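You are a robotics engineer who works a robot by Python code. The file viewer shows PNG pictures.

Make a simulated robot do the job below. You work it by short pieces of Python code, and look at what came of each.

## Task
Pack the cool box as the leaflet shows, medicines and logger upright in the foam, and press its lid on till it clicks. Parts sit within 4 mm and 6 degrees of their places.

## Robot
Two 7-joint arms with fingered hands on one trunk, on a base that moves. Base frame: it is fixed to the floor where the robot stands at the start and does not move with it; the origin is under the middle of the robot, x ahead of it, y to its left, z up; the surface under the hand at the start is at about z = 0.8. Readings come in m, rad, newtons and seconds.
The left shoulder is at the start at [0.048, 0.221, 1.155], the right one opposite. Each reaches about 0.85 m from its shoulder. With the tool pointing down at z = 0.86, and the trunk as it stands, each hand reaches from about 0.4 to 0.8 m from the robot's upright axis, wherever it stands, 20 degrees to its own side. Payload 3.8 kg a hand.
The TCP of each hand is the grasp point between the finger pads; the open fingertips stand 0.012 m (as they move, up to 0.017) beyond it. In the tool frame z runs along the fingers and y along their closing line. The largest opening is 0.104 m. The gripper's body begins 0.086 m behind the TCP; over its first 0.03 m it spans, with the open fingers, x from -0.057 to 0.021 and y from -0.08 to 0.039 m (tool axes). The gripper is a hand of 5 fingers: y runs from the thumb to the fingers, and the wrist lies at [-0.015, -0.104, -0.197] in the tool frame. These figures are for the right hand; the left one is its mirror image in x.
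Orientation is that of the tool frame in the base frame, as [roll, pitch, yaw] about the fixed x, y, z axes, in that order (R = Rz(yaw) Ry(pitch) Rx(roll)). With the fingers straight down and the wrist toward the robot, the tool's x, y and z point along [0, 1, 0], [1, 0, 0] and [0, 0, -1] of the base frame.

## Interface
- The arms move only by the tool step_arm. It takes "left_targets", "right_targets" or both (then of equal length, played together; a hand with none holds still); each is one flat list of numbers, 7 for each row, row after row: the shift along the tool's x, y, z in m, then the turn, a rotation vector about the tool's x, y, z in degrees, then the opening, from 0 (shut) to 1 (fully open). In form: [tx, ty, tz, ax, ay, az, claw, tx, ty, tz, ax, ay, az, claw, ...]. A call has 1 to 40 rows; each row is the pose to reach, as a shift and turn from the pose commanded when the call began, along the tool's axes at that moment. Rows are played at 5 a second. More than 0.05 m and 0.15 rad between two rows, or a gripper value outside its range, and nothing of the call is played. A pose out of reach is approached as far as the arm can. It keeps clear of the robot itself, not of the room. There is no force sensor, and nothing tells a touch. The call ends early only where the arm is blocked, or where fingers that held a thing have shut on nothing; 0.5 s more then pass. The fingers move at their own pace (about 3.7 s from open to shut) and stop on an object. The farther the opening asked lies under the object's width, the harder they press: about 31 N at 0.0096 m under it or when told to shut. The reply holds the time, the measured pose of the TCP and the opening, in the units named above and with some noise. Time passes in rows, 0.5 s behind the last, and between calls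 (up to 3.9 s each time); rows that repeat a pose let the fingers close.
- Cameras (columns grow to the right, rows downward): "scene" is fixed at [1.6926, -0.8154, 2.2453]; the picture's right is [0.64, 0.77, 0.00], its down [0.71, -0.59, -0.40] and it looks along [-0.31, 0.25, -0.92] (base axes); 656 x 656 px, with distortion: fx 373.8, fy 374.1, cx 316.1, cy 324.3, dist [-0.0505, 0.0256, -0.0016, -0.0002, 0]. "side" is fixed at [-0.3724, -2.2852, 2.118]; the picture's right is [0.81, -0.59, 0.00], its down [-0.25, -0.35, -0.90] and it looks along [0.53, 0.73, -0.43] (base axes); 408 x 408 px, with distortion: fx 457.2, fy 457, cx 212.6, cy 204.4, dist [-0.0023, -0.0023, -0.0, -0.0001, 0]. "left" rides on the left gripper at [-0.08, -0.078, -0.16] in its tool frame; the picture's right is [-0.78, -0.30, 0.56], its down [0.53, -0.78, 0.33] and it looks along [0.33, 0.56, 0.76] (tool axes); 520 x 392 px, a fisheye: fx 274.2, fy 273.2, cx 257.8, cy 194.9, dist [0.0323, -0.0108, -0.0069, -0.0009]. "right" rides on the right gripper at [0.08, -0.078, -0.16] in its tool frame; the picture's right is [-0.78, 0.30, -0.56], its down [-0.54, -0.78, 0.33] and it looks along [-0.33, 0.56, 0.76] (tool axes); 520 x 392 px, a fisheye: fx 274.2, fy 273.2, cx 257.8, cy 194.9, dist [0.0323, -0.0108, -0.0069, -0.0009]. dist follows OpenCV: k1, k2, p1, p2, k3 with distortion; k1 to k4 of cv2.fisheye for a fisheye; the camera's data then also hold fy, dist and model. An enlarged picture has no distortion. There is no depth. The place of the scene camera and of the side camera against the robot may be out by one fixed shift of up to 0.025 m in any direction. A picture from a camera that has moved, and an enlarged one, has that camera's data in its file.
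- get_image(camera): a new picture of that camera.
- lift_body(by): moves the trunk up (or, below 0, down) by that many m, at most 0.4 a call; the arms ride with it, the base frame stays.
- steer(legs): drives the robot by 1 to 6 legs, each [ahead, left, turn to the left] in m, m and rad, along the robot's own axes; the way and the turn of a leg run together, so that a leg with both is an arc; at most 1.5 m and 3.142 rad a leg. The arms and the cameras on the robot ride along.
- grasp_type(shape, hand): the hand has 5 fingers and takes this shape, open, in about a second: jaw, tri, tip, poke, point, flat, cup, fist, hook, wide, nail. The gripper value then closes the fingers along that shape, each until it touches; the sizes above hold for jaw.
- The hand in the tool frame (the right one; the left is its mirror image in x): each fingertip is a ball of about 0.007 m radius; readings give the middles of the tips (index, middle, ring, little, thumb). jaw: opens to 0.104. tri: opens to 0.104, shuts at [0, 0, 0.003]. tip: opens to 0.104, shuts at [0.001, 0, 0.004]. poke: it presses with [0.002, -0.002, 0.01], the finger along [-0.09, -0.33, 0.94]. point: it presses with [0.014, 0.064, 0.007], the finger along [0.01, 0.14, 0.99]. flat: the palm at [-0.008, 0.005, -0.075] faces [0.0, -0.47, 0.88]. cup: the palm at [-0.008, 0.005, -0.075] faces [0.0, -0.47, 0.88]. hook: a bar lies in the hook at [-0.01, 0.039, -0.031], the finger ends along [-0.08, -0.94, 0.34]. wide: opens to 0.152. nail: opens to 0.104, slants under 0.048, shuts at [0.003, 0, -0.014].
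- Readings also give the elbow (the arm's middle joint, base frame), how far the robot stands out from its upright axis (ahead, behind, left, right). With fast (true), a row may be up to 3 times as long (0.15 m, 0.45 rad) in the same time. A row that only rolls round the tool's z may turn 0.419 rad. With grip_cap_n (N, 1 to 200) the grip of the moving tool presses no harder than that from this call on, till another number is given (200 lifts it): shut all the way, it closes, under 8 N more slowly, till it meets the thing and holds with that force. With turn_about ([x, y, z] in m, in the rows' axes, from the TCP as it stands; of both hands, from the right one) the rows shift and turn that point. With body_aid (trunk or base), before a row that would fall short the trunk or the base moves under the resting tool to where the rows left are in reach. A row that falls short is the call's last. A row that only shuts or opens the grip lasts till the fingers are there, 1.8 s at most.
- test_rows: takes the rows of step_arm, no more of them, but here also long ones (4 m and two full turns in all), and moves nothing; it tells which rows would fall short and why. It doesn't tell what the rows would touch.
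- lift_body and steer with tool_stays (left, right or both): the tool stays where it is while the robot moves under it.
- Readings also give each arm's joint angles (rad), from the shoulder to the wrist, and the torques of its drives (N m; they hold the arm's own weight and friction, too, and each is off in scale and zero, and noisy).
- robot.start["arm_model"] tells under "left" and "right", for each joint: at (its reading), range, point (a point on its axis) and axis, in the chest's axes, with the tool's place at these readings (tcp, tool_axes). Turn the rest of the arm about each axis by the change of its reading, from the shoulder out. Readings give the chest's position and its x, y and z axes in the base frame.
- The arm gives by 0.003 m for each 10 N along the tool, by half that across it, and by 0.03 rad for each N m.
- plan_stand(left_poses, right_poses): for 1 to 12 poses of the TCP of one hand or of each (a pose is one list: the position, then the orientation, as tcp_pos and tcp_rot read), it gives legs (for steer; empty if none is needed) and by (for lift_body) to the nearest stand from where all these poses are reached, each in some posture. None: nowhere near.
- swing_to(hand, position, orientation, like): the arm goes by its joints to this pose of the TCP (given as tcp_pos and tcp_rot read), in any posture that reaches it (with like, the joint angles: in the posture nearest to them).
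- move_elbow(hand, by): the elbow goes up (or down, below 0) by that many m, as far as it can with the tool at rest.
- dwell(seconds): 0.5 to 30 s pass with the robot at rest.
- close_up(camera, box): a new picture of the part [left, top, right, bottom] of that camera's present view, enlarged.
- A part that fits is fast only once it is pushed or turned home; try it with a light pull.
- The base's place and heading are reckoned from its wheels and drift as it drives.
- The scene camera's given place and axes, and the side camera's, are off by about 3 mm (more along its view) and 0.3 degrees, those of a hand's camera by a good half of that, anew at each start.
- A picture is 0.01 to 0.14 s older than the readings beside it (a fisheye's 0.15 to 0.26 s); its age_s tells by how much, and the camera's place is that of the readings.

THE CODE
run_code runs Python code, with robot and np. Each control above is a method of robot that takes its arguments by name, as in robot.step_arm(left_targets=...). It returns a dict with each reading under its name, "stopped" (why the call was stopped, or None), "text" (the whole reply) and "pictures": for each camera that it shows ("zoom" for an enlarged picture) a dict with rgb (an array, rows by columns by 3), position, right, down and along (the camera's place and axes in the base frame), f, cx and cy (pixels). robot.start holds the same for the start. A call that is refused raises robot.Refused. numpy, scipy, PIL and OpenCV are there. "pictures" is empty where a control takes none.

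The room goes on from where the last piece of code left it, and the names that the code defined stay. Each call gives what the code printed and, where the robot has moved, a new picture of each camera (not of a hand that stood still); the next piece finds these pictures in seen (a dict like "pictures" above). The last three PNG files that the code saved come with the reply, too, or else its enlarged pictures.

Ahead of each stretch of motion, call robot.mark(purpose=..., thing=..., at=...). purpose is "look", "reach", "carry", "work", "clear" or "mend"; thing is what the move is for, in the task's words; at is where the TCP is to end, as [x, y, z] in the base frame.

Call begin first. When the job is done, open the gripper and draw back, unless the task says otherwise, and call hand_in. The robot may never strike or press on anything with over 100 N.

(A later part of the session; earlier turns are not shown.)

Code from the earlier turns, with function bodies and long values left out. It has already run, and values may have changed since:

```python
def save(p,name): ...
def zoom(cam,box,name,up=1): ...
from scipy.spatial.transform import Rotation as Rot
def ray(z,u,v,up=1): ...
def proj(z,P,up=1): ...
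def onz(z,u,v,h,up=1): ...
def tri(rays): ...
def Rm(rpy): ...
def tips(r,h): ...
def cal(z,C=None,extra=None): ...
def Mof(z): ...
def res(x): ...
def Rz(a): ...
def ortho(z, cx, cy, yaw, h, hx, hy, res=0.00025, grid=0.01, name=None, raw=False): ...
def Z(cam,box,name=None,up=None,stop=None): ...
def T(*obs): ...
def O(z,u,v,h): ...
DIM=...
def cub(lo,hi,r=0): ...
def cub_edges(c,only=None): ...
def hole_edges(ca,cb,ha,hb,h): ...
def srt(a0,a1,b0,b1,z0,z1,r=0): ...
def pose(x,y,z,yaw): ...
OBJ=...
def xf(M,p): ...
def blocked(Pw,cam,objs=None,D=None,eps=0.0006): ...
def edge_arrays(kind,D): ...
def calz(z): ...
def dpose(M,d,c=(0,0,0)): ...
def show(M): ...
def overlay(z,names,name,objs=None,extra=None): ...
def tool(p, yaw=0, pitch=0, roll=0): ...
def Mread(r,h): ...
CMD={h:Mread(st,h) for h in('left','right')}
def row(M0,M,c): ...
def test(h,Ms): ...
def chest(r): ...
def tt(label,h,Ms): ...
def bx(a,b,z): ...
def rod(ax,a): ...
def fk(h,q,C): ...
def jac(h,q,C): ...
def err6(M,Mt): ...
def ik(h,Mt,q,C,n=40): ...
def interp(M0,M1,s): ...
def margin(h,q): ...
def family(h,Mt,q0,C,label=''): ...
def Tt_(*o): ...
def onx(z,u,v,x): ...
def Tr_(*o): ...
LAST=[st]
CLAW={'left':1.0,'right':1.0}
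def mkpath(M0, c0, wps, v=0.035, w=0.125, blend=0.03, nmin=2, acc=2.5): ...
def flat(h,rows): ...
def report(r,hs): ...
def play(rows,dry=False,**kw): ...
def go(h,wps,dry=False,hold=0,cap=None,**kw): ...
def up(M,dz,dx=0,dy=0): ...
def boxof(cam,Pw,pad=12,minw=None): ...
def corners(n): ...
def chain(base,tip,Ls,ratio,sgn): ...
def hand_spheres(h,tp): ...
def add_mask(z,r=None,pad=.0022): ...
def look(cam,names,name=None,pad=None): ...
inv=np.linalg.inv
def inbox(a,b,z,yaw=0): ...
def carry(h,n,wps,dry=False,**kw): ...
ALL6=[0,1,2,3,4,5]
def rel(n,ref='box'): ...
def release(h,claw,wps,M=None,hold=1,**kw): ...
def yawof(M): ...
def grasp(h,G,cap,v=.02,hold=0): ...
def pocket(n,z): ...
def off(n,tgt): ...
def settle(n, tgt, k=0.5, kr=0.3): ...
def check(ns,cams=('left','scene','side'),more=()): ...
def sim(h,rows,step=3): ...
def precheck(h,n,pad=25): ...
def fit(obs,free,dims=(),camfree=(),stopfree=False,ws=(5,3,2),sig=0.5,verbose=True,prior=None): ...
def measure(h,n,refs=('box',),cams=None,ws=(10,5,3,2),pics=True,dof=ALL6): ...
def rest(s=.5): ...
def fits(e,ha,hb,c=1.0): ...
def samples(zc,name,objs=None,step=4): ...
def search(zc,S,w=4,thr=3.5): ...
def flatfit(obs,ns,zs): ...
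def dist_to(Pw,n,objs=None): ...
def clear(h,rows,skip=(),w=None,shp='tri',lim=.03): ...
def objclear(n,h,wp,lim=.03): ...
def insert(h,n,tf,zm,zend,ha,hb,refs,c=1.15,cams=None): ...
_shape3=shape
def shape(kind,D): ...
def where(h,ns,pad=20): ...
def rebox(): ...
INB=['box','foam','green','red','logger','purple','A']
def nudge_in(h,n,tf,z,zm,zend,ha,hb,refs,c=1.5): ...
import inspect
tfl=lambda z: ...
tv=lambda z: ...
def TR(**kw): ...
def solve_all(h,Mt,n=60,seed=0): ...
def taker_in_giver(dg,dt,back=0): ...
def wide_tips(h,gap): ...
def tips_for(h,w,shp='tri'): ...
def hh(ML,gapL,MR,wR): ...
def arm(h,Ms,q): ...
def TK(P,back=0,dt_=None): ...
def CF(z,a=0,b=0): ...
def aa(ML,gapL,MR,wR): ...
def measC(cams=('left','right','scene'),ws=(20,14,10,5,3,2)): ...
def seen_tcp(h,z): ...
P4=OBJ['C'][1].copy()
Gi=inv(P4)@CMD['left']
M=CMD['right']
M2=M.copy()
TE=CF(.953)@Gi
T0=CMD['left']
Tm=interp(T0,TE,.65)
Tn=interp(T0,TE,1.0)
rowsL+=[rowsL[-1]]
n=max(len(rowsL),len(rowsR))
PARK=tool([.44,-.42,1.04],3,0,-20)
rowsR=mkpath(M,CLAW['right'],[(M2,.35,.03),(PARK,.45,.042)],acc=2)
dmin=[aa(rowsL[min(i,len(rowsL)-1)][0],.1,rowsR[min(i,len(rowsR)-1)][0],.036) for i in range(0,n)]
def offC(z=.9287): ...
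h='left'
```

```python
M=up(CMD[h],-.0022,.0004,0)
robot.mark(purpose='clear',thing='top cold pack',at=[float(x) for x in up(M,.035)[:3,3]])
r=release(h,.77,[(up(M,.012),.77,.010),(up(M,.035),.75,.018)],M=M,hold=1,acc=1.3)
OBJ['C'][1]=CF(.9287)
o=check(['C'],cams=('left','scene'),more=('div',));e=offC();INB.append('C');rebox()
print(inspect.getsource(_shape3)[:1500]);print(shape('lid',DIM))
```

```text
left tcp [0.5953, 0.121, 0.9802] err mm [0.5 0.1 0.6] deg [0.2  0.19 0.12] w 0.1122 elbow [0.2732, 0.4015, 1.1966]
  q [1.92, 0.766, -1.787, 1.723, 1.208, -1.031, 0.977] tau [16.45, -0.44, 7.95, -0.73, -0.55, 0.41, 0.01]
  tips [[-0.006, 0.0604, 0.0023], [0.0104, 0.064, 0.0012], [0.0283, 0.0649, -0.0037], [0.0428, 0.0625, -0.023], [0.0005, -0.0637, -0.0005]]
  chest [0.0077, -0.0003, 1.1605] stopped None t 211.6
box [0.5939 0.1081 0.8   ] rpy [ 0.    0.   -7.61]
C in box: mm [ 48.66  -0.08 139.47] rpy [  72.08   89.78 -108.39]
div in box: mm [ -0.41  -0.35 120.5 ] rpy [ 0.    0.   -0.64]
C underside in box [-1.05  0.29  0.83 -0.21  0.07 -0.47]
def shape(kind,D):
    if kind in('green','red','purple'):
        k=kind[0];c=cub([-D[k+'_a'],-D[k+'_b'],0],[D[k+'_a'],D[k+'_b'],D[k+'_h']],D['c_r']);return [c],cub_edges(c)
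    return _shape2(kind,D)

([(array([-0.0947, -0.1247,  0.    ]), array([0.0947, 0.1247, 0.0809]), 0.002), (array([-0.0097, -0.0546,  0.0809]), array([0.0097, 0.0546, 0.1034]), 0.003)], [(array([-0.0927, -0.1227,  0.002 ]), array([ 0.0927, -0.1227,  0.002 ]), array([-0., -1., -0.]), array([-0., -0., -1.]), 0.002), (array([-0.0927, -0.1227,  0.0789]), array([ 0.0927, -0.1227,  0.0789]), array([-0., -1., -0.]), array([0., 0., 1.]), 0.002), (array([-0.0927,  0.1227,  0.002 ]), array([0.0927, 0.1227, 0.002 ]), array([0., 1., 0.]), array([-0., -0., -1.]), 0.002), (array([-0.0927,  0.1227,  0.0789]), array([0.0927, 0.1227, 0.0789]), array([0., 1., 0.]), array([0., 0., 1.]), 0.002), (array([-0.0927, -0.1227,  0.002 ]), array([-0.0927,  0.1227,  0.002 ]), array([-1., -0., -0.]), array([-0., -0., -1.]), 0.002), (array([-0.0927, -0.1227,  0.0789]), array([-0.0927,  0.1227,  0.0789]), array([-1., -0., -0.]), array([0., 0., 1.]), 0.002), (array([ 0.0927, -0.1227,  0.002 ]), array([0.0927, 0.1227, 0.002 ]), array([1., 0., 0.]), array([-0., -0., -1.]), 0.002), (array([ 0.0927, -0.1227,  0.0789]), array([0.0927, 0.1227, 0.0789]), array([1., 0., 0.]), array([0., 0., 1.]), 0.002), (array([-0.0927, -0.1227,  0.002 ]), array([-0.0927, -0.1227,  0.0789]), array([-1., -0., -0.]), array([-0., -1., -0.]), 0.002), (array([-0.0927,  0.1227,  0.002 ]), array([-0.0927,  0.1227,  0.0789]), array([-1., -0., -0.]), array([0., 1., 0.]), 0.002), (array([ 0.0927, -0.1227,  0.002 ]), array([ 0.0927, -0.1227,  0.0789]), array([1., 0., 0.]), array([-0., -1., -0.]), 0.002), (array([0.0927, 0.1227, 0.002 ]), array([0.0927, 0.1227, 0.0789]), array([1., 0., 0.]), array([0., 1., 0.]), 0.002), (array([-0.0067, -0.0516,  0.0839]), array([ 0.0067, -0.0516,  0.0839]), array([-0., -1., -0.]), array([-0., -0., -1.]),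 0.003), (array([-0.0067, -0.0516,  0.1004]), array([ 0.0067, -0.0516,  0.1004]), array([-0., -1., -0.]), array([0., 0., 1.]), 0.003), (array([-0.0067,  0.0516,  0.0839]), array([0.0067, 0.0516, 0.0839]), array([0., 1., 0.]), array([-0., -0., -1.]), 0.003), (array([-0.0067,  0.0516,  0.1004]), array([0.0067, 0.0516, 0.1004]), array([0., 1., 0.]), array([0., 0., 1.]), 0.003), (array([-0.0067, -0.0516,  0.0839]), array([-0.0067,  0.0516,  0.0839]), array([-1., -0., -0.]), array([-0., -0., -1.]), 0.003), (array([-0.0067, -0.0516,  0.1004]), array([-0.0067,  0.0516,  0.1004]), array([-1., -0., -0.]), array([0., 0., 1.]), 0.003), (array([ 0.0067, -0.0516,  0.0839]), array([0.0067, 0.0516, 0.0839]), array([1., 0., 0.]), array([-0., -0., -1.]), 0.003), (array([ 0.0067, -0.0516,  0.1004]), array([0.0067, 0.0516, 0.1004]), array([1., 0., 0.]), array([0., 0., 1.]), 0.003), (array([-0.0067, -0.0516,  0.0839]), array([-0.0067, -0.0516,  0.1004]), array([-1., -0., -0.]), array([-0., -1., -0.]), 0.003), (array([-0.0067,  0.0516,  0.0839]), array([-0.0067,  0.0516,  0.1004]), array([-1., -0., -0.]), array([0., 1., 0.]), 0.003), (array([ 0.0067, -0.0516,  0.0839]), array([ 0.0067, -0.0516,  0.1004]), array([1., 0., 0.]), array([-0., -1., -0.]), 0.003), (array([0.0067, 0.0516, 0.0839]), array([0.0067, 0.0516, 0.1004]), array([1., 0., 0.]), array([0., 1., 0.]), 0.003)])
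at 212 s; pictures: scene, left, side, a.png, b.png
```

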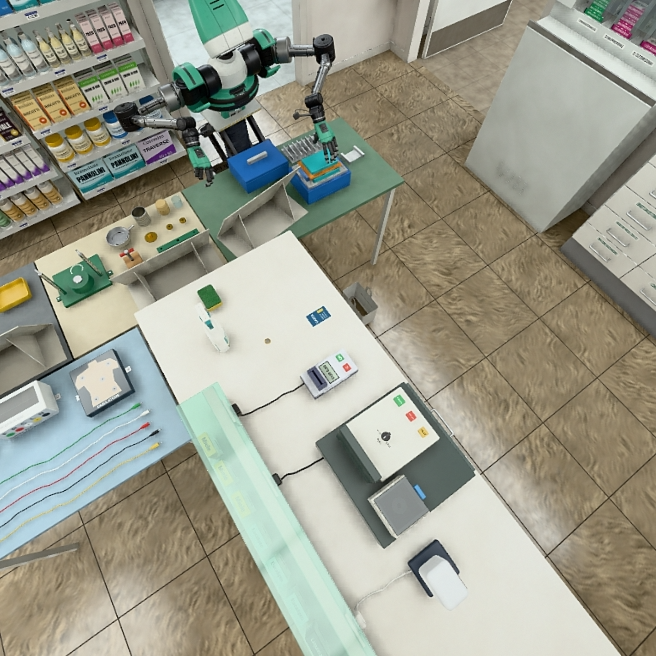

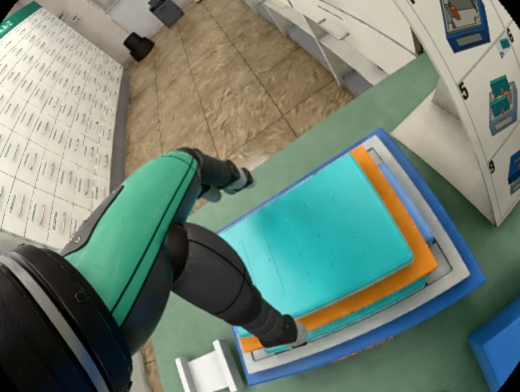

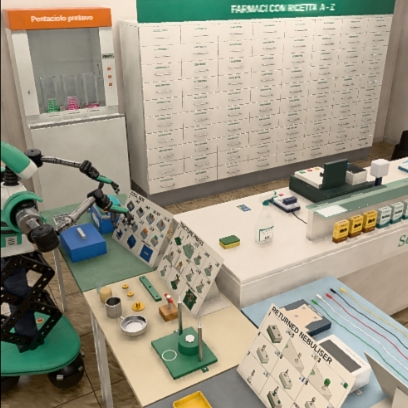

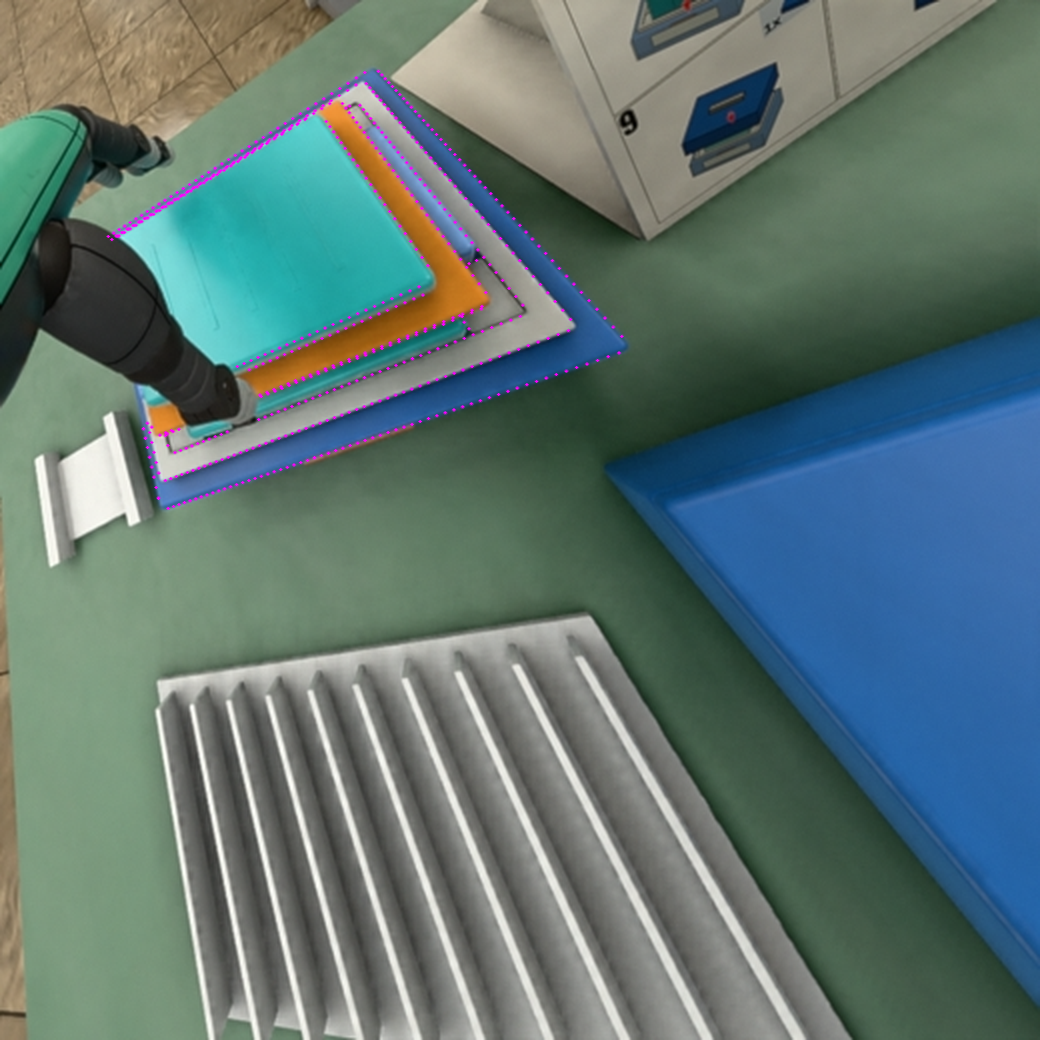

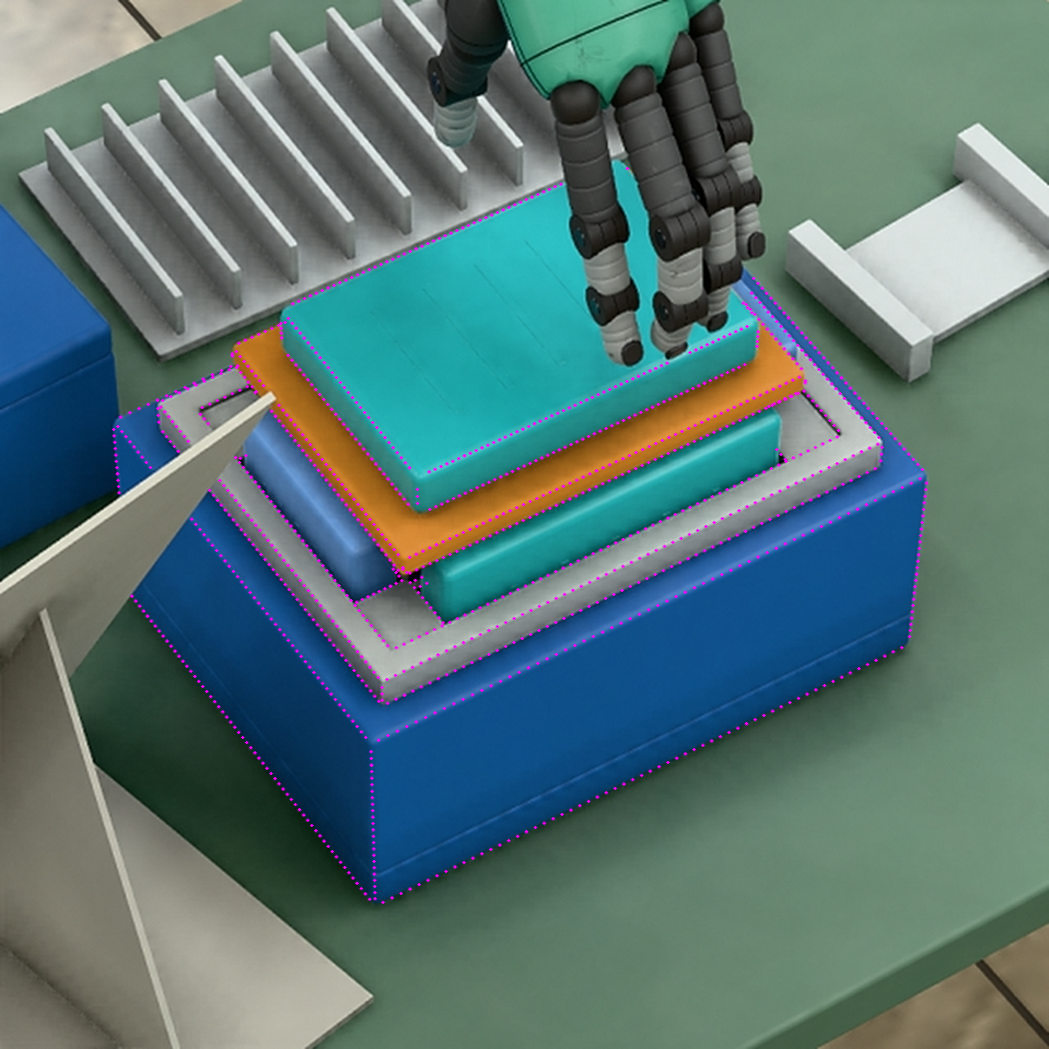

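```python
Z('right',[0,0,130,130],'a.png');Z('right',[115,105,225,215],'b.png')
L0=OBJ['lid'][1].copy()
zs=look('scene',['lid','box']);obs=[(zs,['lid','box']),(look('side',['lid','box']),['lid','box'])]
fit(obs,{'lid':[0,1,5]},stopfree=True,ws=(6,3,2));print(show(L0));overlay(zs,['lid','box'],'c.png')
L0=OBJ['lid'][1].copy()
GL=tool(xf(L0,[0,-.006,.0945]),yawof(L0))
wp=[(tool([.50,.06,.99],-7),.58),(up(GL,.055,.01,.01),.28),(up(GL,.03),.25,.015)]
rows=mkpath(CMD[h],CLAW[h],wp)
best={}
for i,(m,c) in enumerate(rows):
    S=hand_spheres(h,wide_tips(h,c*.152));Pw=xf(m,S[:,:3])
    for n in OBJ:
        d=(dist_to(Pw,n)-S[:,3]).min()
        if d<best.get(n,(.05,))[0]: best[n]=(round(float(d),4),i)
print(best,min(aa(m,.05,CMD['right'],.046) for m,c in rows));go(h,wp,dry=True)
Gi=inv(L0)@GL;tl=lambda z: inbox(0,0,z,0)
print(TR(left=[up(GL,.03),GL,up(GL,.1,0,.03),up(GL,.17,.03,.08),tl(.97)@Gi,tl(.887)@Gi]))
print(arm('left',[GL,up(GL,.17,.03,.08),tl(.97)@Gi,tl(.887)@Gi],LAST[0]['left_joint angles']))
```

```text
scene lid: 308 0.19 | scene box: 549 0.22 | side lid: 204 0.41 | side box: 212 0.14
lid [ 0.3354 -0.0845  0.8   ] rpy [ 0.   0.  -4.8] sd [0.17 0.18 0.1 ]
[ 0.3356 -0.0845  0.8   ] rpy [ 0.    0.   -4.78]
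{'C': (0.0226, 1), 'div': (0.0415, 5), 'lid': (0.0163, 13)} 0.1174
14 rows: every row is in reach
every row is in reach
[(np.float64(0.34), [1.79, 0.14, -1.82, 2.15, 0.91, -1.58, 2.0], [0.34, 0.23, 1.17]), (np.float64(0.23), [2.19, 0.52, -1.6, 2.27, 1.39, -1.53, 1.68], [0.28, 0.34, 1.28]), (np.float64(0.27), [2.04, 0.68, -1.71, 1.65, 1.35, -1.2, 0.9], [0.28, 0.38, 1.23]), (np.float64(0.81), [1.89, 0.7, -1.74, 1.7, 1.18, -1.1, 0.99], [0.29, 0.39, 1.2])]
at 212 s; pictures: scene, side, a.png, b.png, c.png
```

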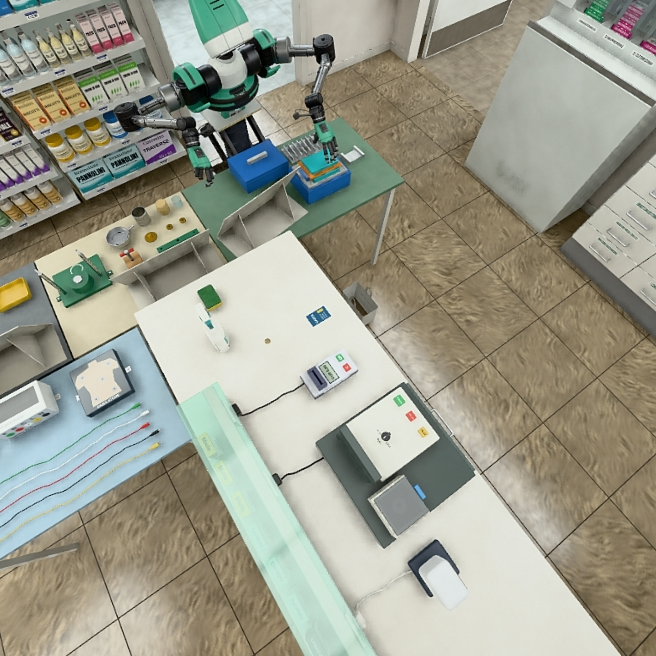

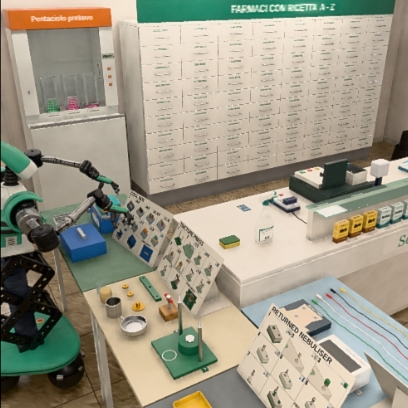

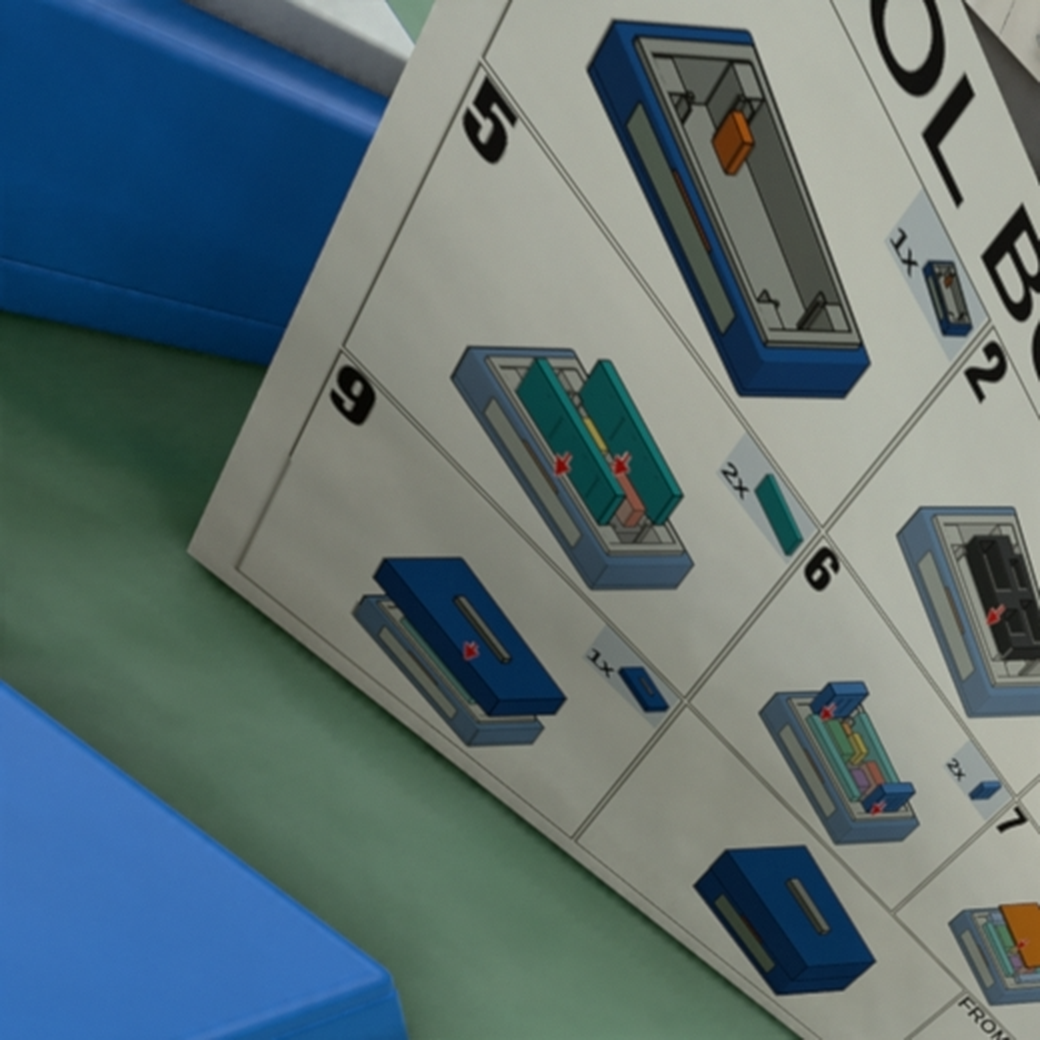

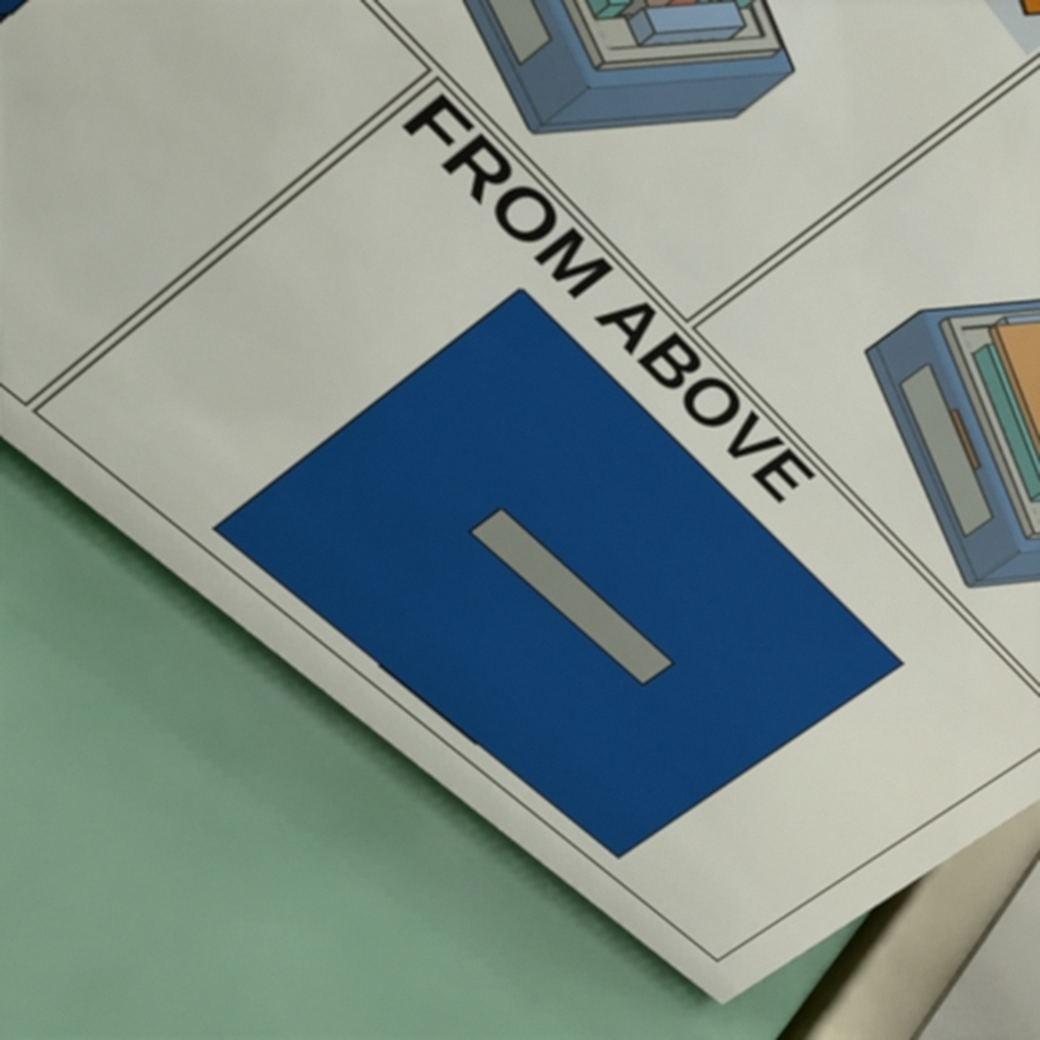

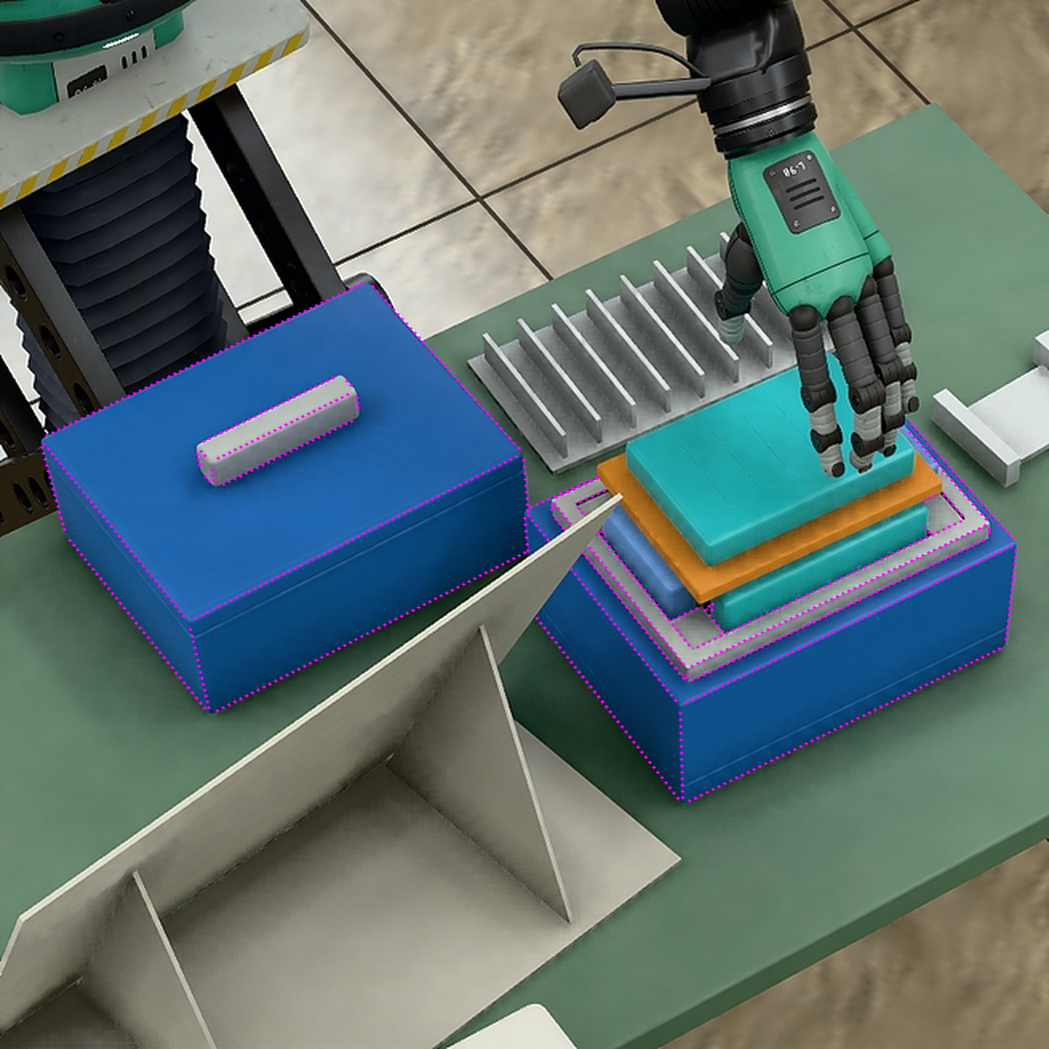

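```python
robot.mark(purpose='reach',thing='lid',at=[float(x) for x in GL[:3,3]])
r=go(h,wp,hold=1)
z=Z(h,[150,20,520,390],'a.png');fit([(z,['lid'])],{},stopfree=True,ws=(8,4,2));overlay(z,['lid'],'a.png',extra=tips(LAST[0],h))
ML=seen_tcp(h,z);print((ML[:3,3]-CMD[h][:3,3]).round(4))
z2=Z('scene',[215,95,295,175],'b.png');overlay(z2,['lid'],'b.png',extra=tips(LAST[0],h))
```

```text
left tcp [0.3356, -0.09, 0.9247] err mm [0.7 0.5 0.2] deg [-0.17 -0.02  0.17] w 0.0399 elbow [0.3368, 0.2351, 1.2033]
  q [1.89, 0.147, -1.784, 2.171, 1.019, -1.564, 2.0] tau [12.03, 1.17, 6.8, -0.37, -0.78, -0.3, 0.04]
  tips [[-0.0065, 0.026, 0.004], [0.0109, 0.0268, 0.004], [0.0275, 0.0272, -0.0003], [0.0425, 0.0299, -0.0121], [-0.0002, -0.0262, 0.0024]]
  chest [0.008, -0.0003, 1.1604] stopped None t 214.8
left lid: 98 0.12
[ 0.0001 -0.0009 -0.0002]
at 215 s; pictures: scene, left, side, a.png, b.png
```

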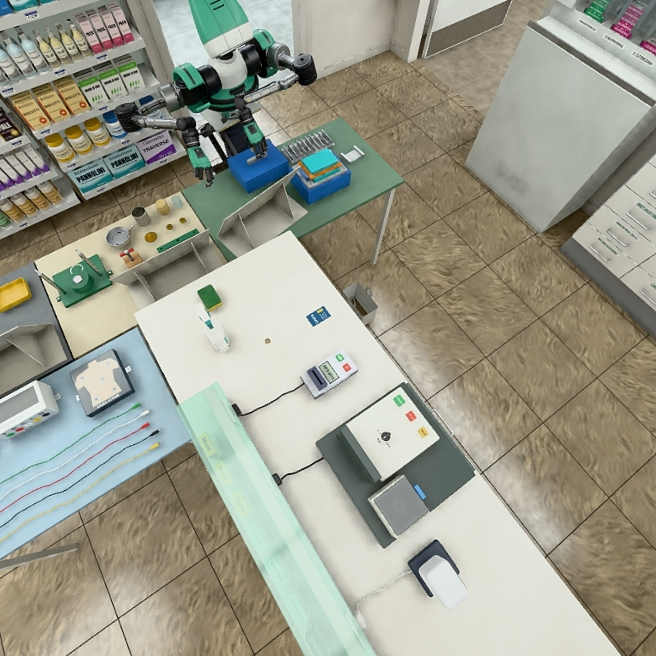

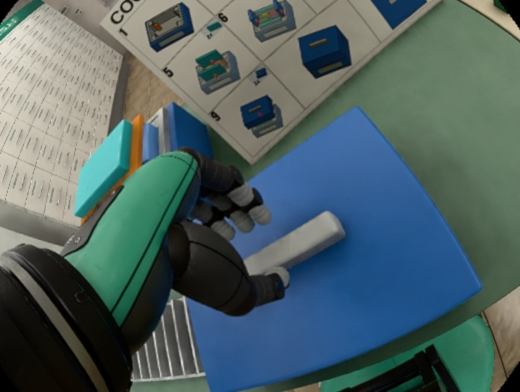

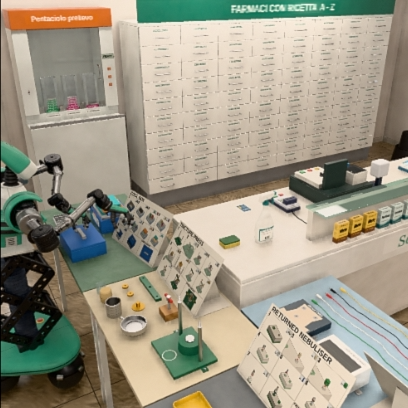

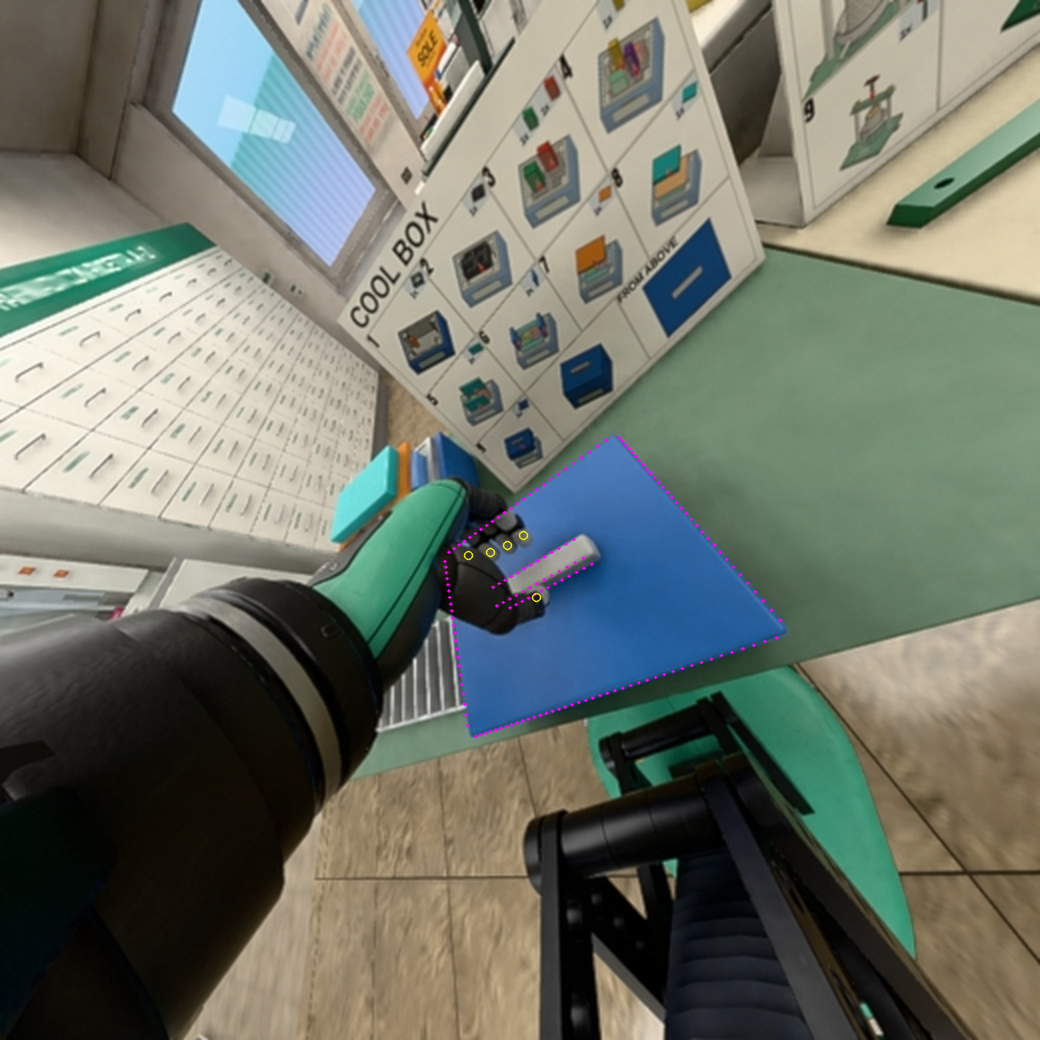

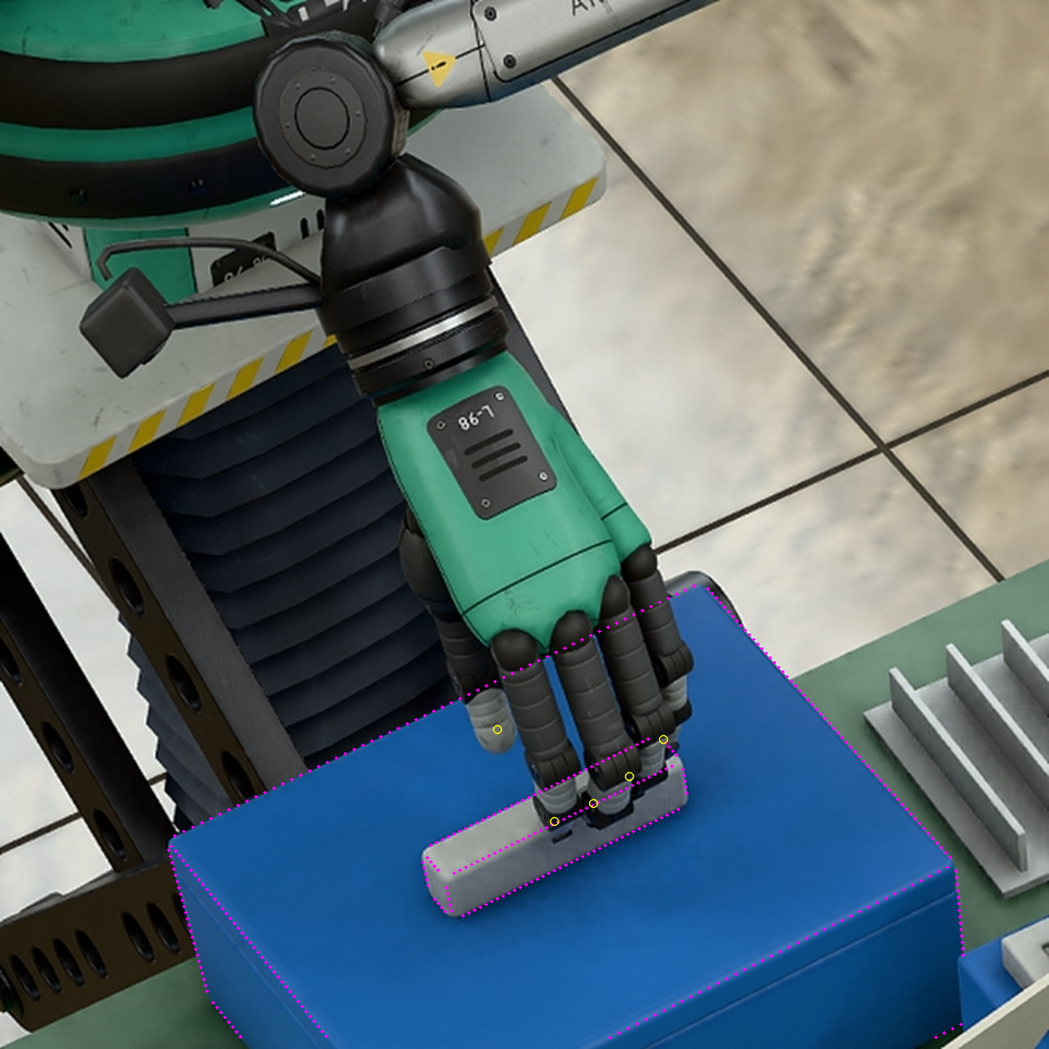

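```python
r=grasp(h,up(GL,.0003,0,.0005),26,hold=1)
def measL(cams=('left','scene','side'),ws=(14,10,5,3,2),refs=('box',),dof=ALL6,extra={}):
    obs=[]
    for c in cams:
        if c=='left': obs.append((Z('left',[215,60,515,360],'a.png'),['lid']))
        elif c=='right': obs.append((look(c,['lid','box']),['lid','box']))
        else: obs.append((look(c,['lid','box']),['lid']+list(refs)))
    fit(obs,{'lid':dof,**extra},stopfree=True,ws=ws)
    for (z,ns),f in zip(obs,'abc'): overlay(z,ns,f+'.png')
    return obs
o=measL(dof=[0,1,5])
L1=OBJ['lid'][1].copy();Gi=inv(L1)@CMD[h]
wp=[(up(L1,.015),.008),(up(L1,.06,.015,.015),.022),(pose(.385,.04,.955,-6),),(pose(.44,.10,.972,-7),),(inbox(-.02,.002,.972,0),.028),(tl(.964),.01)]
objclear('lid',h,wp,lim=.05);carry(h,'lid',wp,dry=True,v=.028)
```

```text
left tcp [0.3352, -0.0919, 0.8951] err mm [ 0.3 -1.9  0.3] deg [-0.16  0.11 -0.29] w 0.0142 elbow [0.3381, 0.2277, 1.1918]
  q [1.866, 0.122, -1.859, 2.155, 0.958, -1.522, 2.037] tau [11.89, 1.21, 6.15, -0.74, -0.7, -0.42, 0.13]
  tips [[-0.0031, 0.0139, 0.0046], [0.0108, 0.0138, 0.0032], [0.0269, 0.0142, -0.0007], [0.0427, 0.0118, -0.0128], [-0.0001, -0.0154, 0.0027]]
  chest [0.0084, -0.0012, 1.1609] stopped None t 217.8
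left lid: 143 0.10 | scene lid: 284 0.27 | scene box: 579 0.21 | side lid: 179 0.63 | side box: 210 0.15
lid [ 0.3349 -0.0843  0.8   ] rpy [ 0.    0.   -3.96] sd [0.18 0.18 0.09]
objclear 20 {'box': (0.0261, 6), 'rack': (0.0464, 2), 'E': (0.0426, 8), 'div': (0.0382, 10), 'C': (0.0202, 11), 'leaf': (0.0318, 19), 'D': (0.0496, 19)}
22 rows: every row is in reach
at 218 s; pictures: scene, left, side, a.png, b.png, c.png
```

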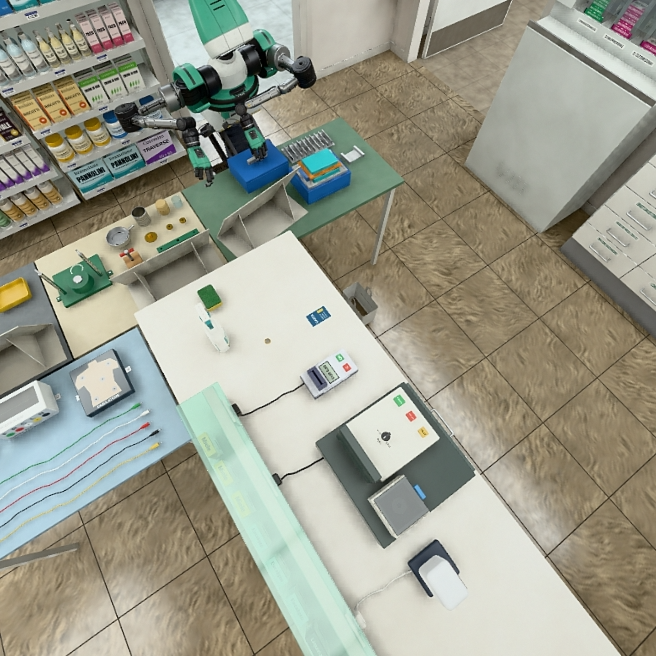

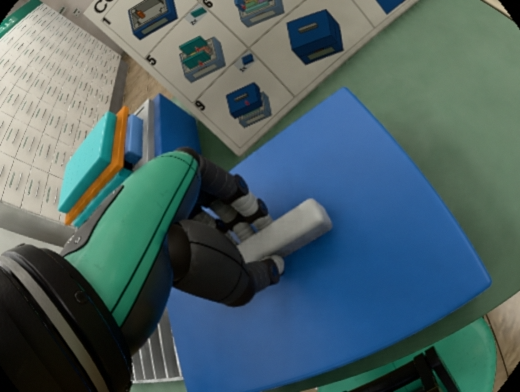

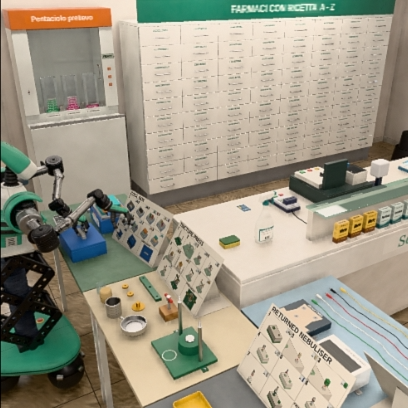

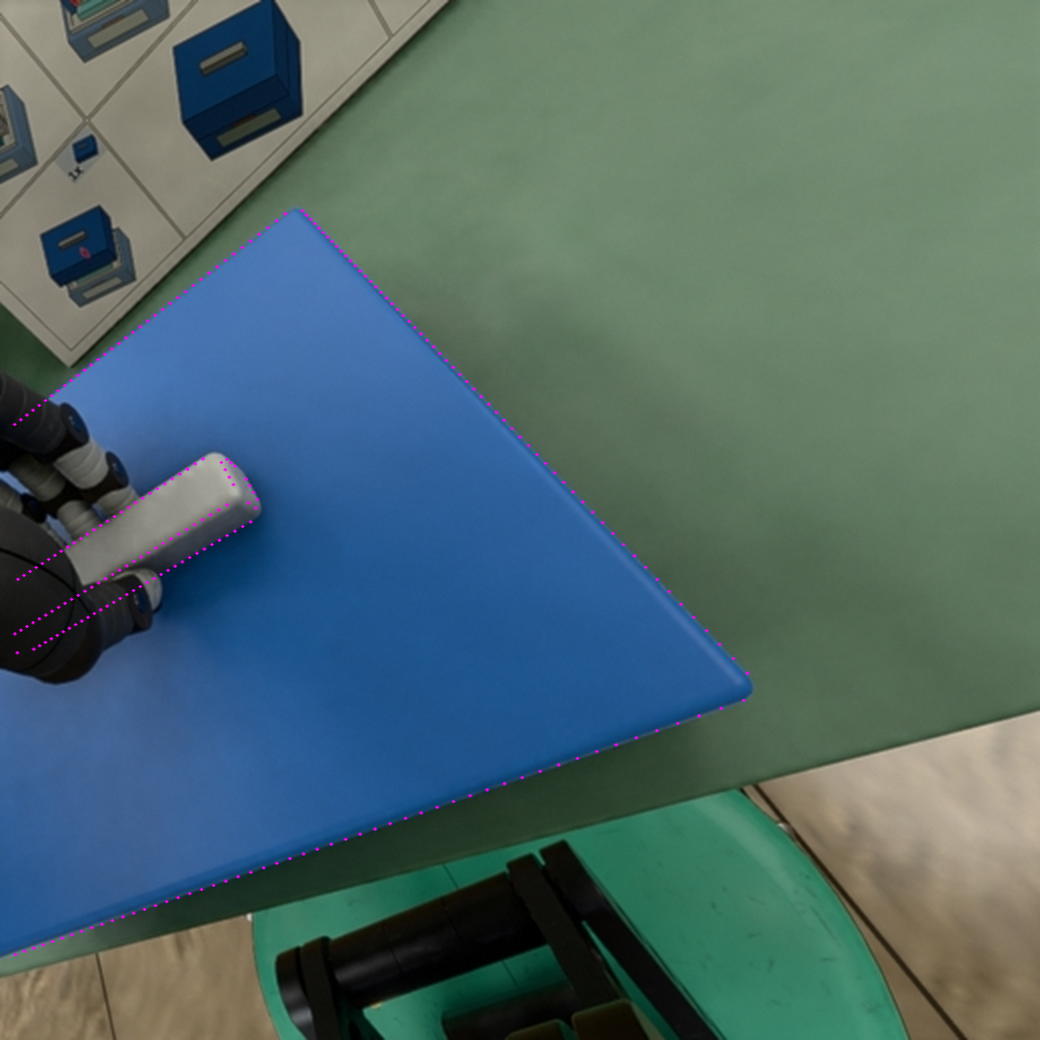

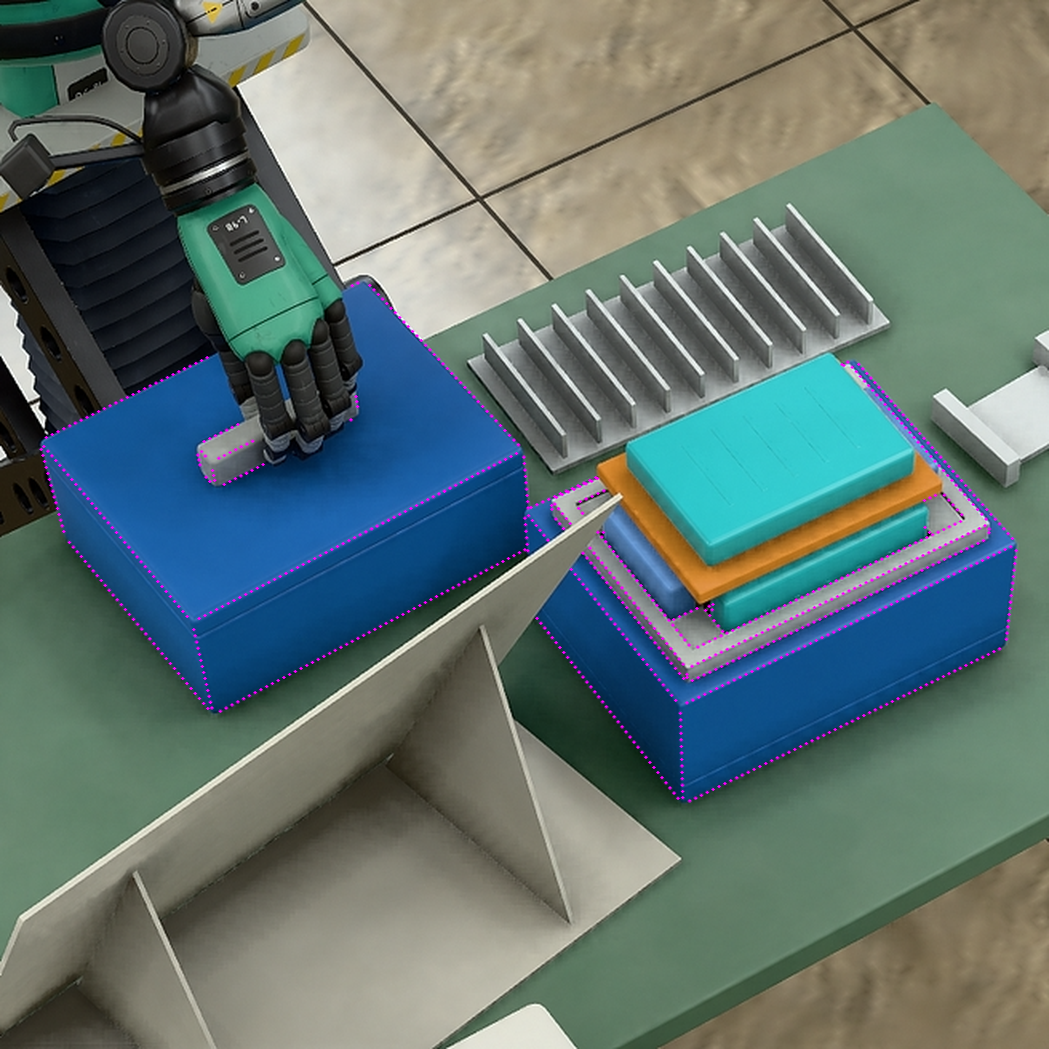

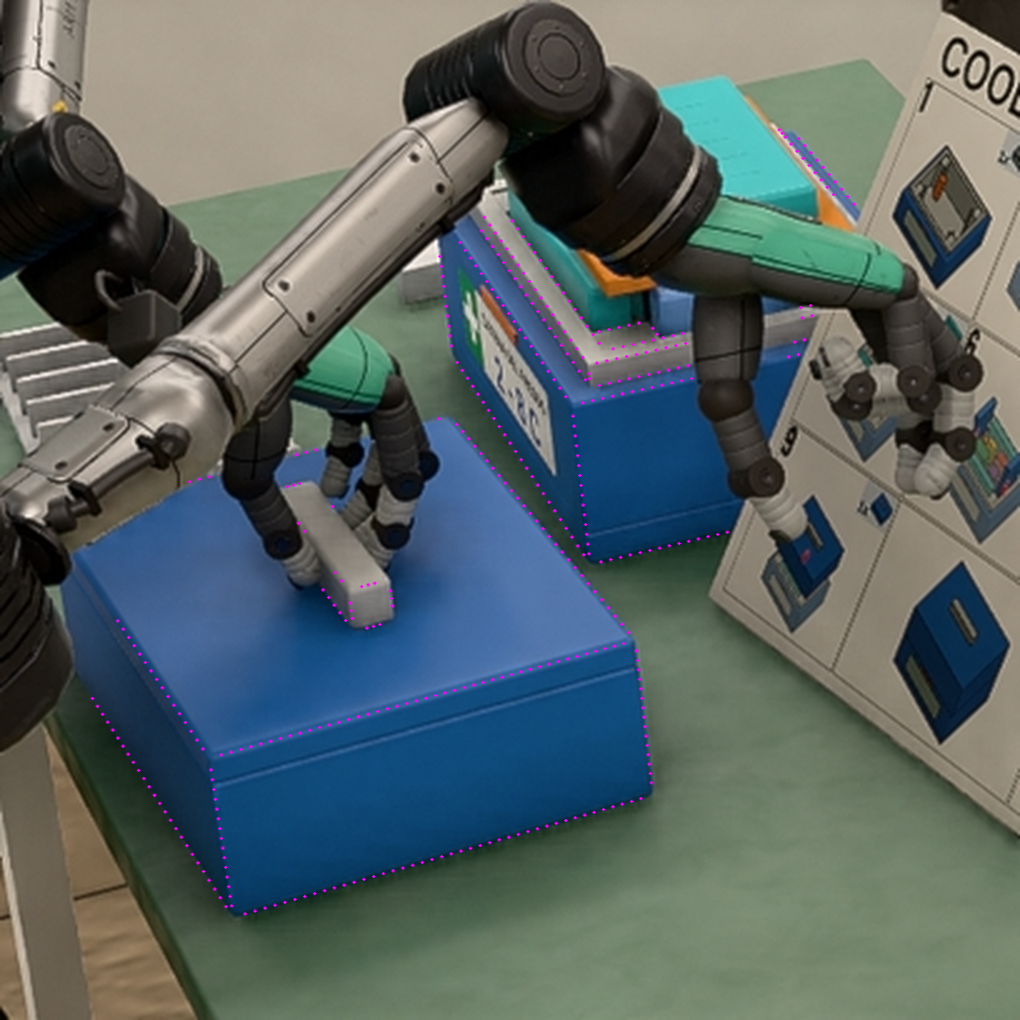

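```python
robot.mark(purpose='carry',thing='lid',at=[float(x) for x in (tl(.89)@Gi)[:3,3]])
Lm=pose(.378,.03,.955,-5.5)
r=carry(h,'lid',[(up(L1,.015),.008),(up(L1,.06,.012,.015),.022),(Lm,)],v=.028,acc=2)
o=measL(ws=(30,20,14,10,5,3,2));e=off('lid',Lm)
assert np.abs(e[:3]).max()<9 and np.abs(e[3:]).max()<6
settle('lid',Lm,.8,.8)
wp=[(pose(.44,.10,.973,-7),),(inbox(-.02,.002,.972,0),.028),(tl(.962),.01)]
objclear('lid',h,wp,lim=.05)
r=carry(h,'lid',wp,v=.028,hold=1)
o=measL(ws=(20,14,10,5,3,2));e=off('lid',tl(.962))
```

```text
left tcp [0.378, 0.0228, 1.0509] err mm [ 0.2 -1.5  1.1] deg [-0.17 -0.02  0.33] w 0.012 elbow [0.2768, 0.3804, 1.248]
  q [2.086, 0.67, -1.569, 2.337, 1.307, -1.531, 1.581] tau [12.15, -0.76, 7.02, -2.7, -1.27, -0.1, 0.09]
  tips [[-0.0075, 0.0142, 0.004], [0.0105, 0.015, 0.0042], [0.0279, 0.0151, -0.0002], [0.0423, 0.0098, -0.013], [0.001, -0.0142, 0.0029]]
  chest [0.0084, -0.0004, 1.1609] stopped None t 220.4
left lid: 141 0.07 | scene lid: 338 0.23 | scene box: 658 0.21 | side lid: 78 0.32 | side box: 123 0.16
lid [0.3742 0.0268 0.9543] rpy [-2.29  2.48 -5.56] sd [0.29 0.23 0.24 0.1  0.16 0.09]
OFF lid [-3.44 -3.57 -0.74 -2.29  2.48 -0.06]
objclear 12 {'E': (0.0452, 2), 'div': (0.0389, 3), 'C': (0.021, 3), 'leaf': (0.0321, 11), 'A': (0.0486, 11), 'B': (0.0489, 11), 'D': (0.0478, 11)}
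left tcp [0.5931, 0.1023, 1.0573] err mm [-0.  -0.2 -0.1] deg [-0.09 -0.01 -0.04] w 0.0116 elbow [0.2819, 0.3855, 1.219]
  q [1.979, 0.696, -1.641, 1.693, 1.244, -1.23, 0.915] tau [18.27, -0.59, 9.08, -1.76, -0.97, 0.65, 0.02]
  tips [[-0.0099, 0.0141, 0.0035], [0.0111, 0.0146, 0.0034], [0.0268, 0.014, 0.0001], [0.0423, 0.0098, -0.013], [0.0006, -0.015, 0.0032]]
  chest [0.0097, 0.0, 1.1601] stopped None t 224.3
left lid: 143 0.19 | scene lid: 341 0.32 | scene box: 652 0.28 | side lid: 74 0.96 | side box: 232 0.34
lid [0.594  0.1074 0.9616] rpy [-0.63 -0.29 -7.83] sd [0.19 0.18 0.19 0.08 0.13 0.07]
OFF lid [ 0.04 -0.9  -0.4  -0.63 -0.29 -0.2 ]
at 224 s; pictures: scene, left, side, a.png, b.png, c.png
```

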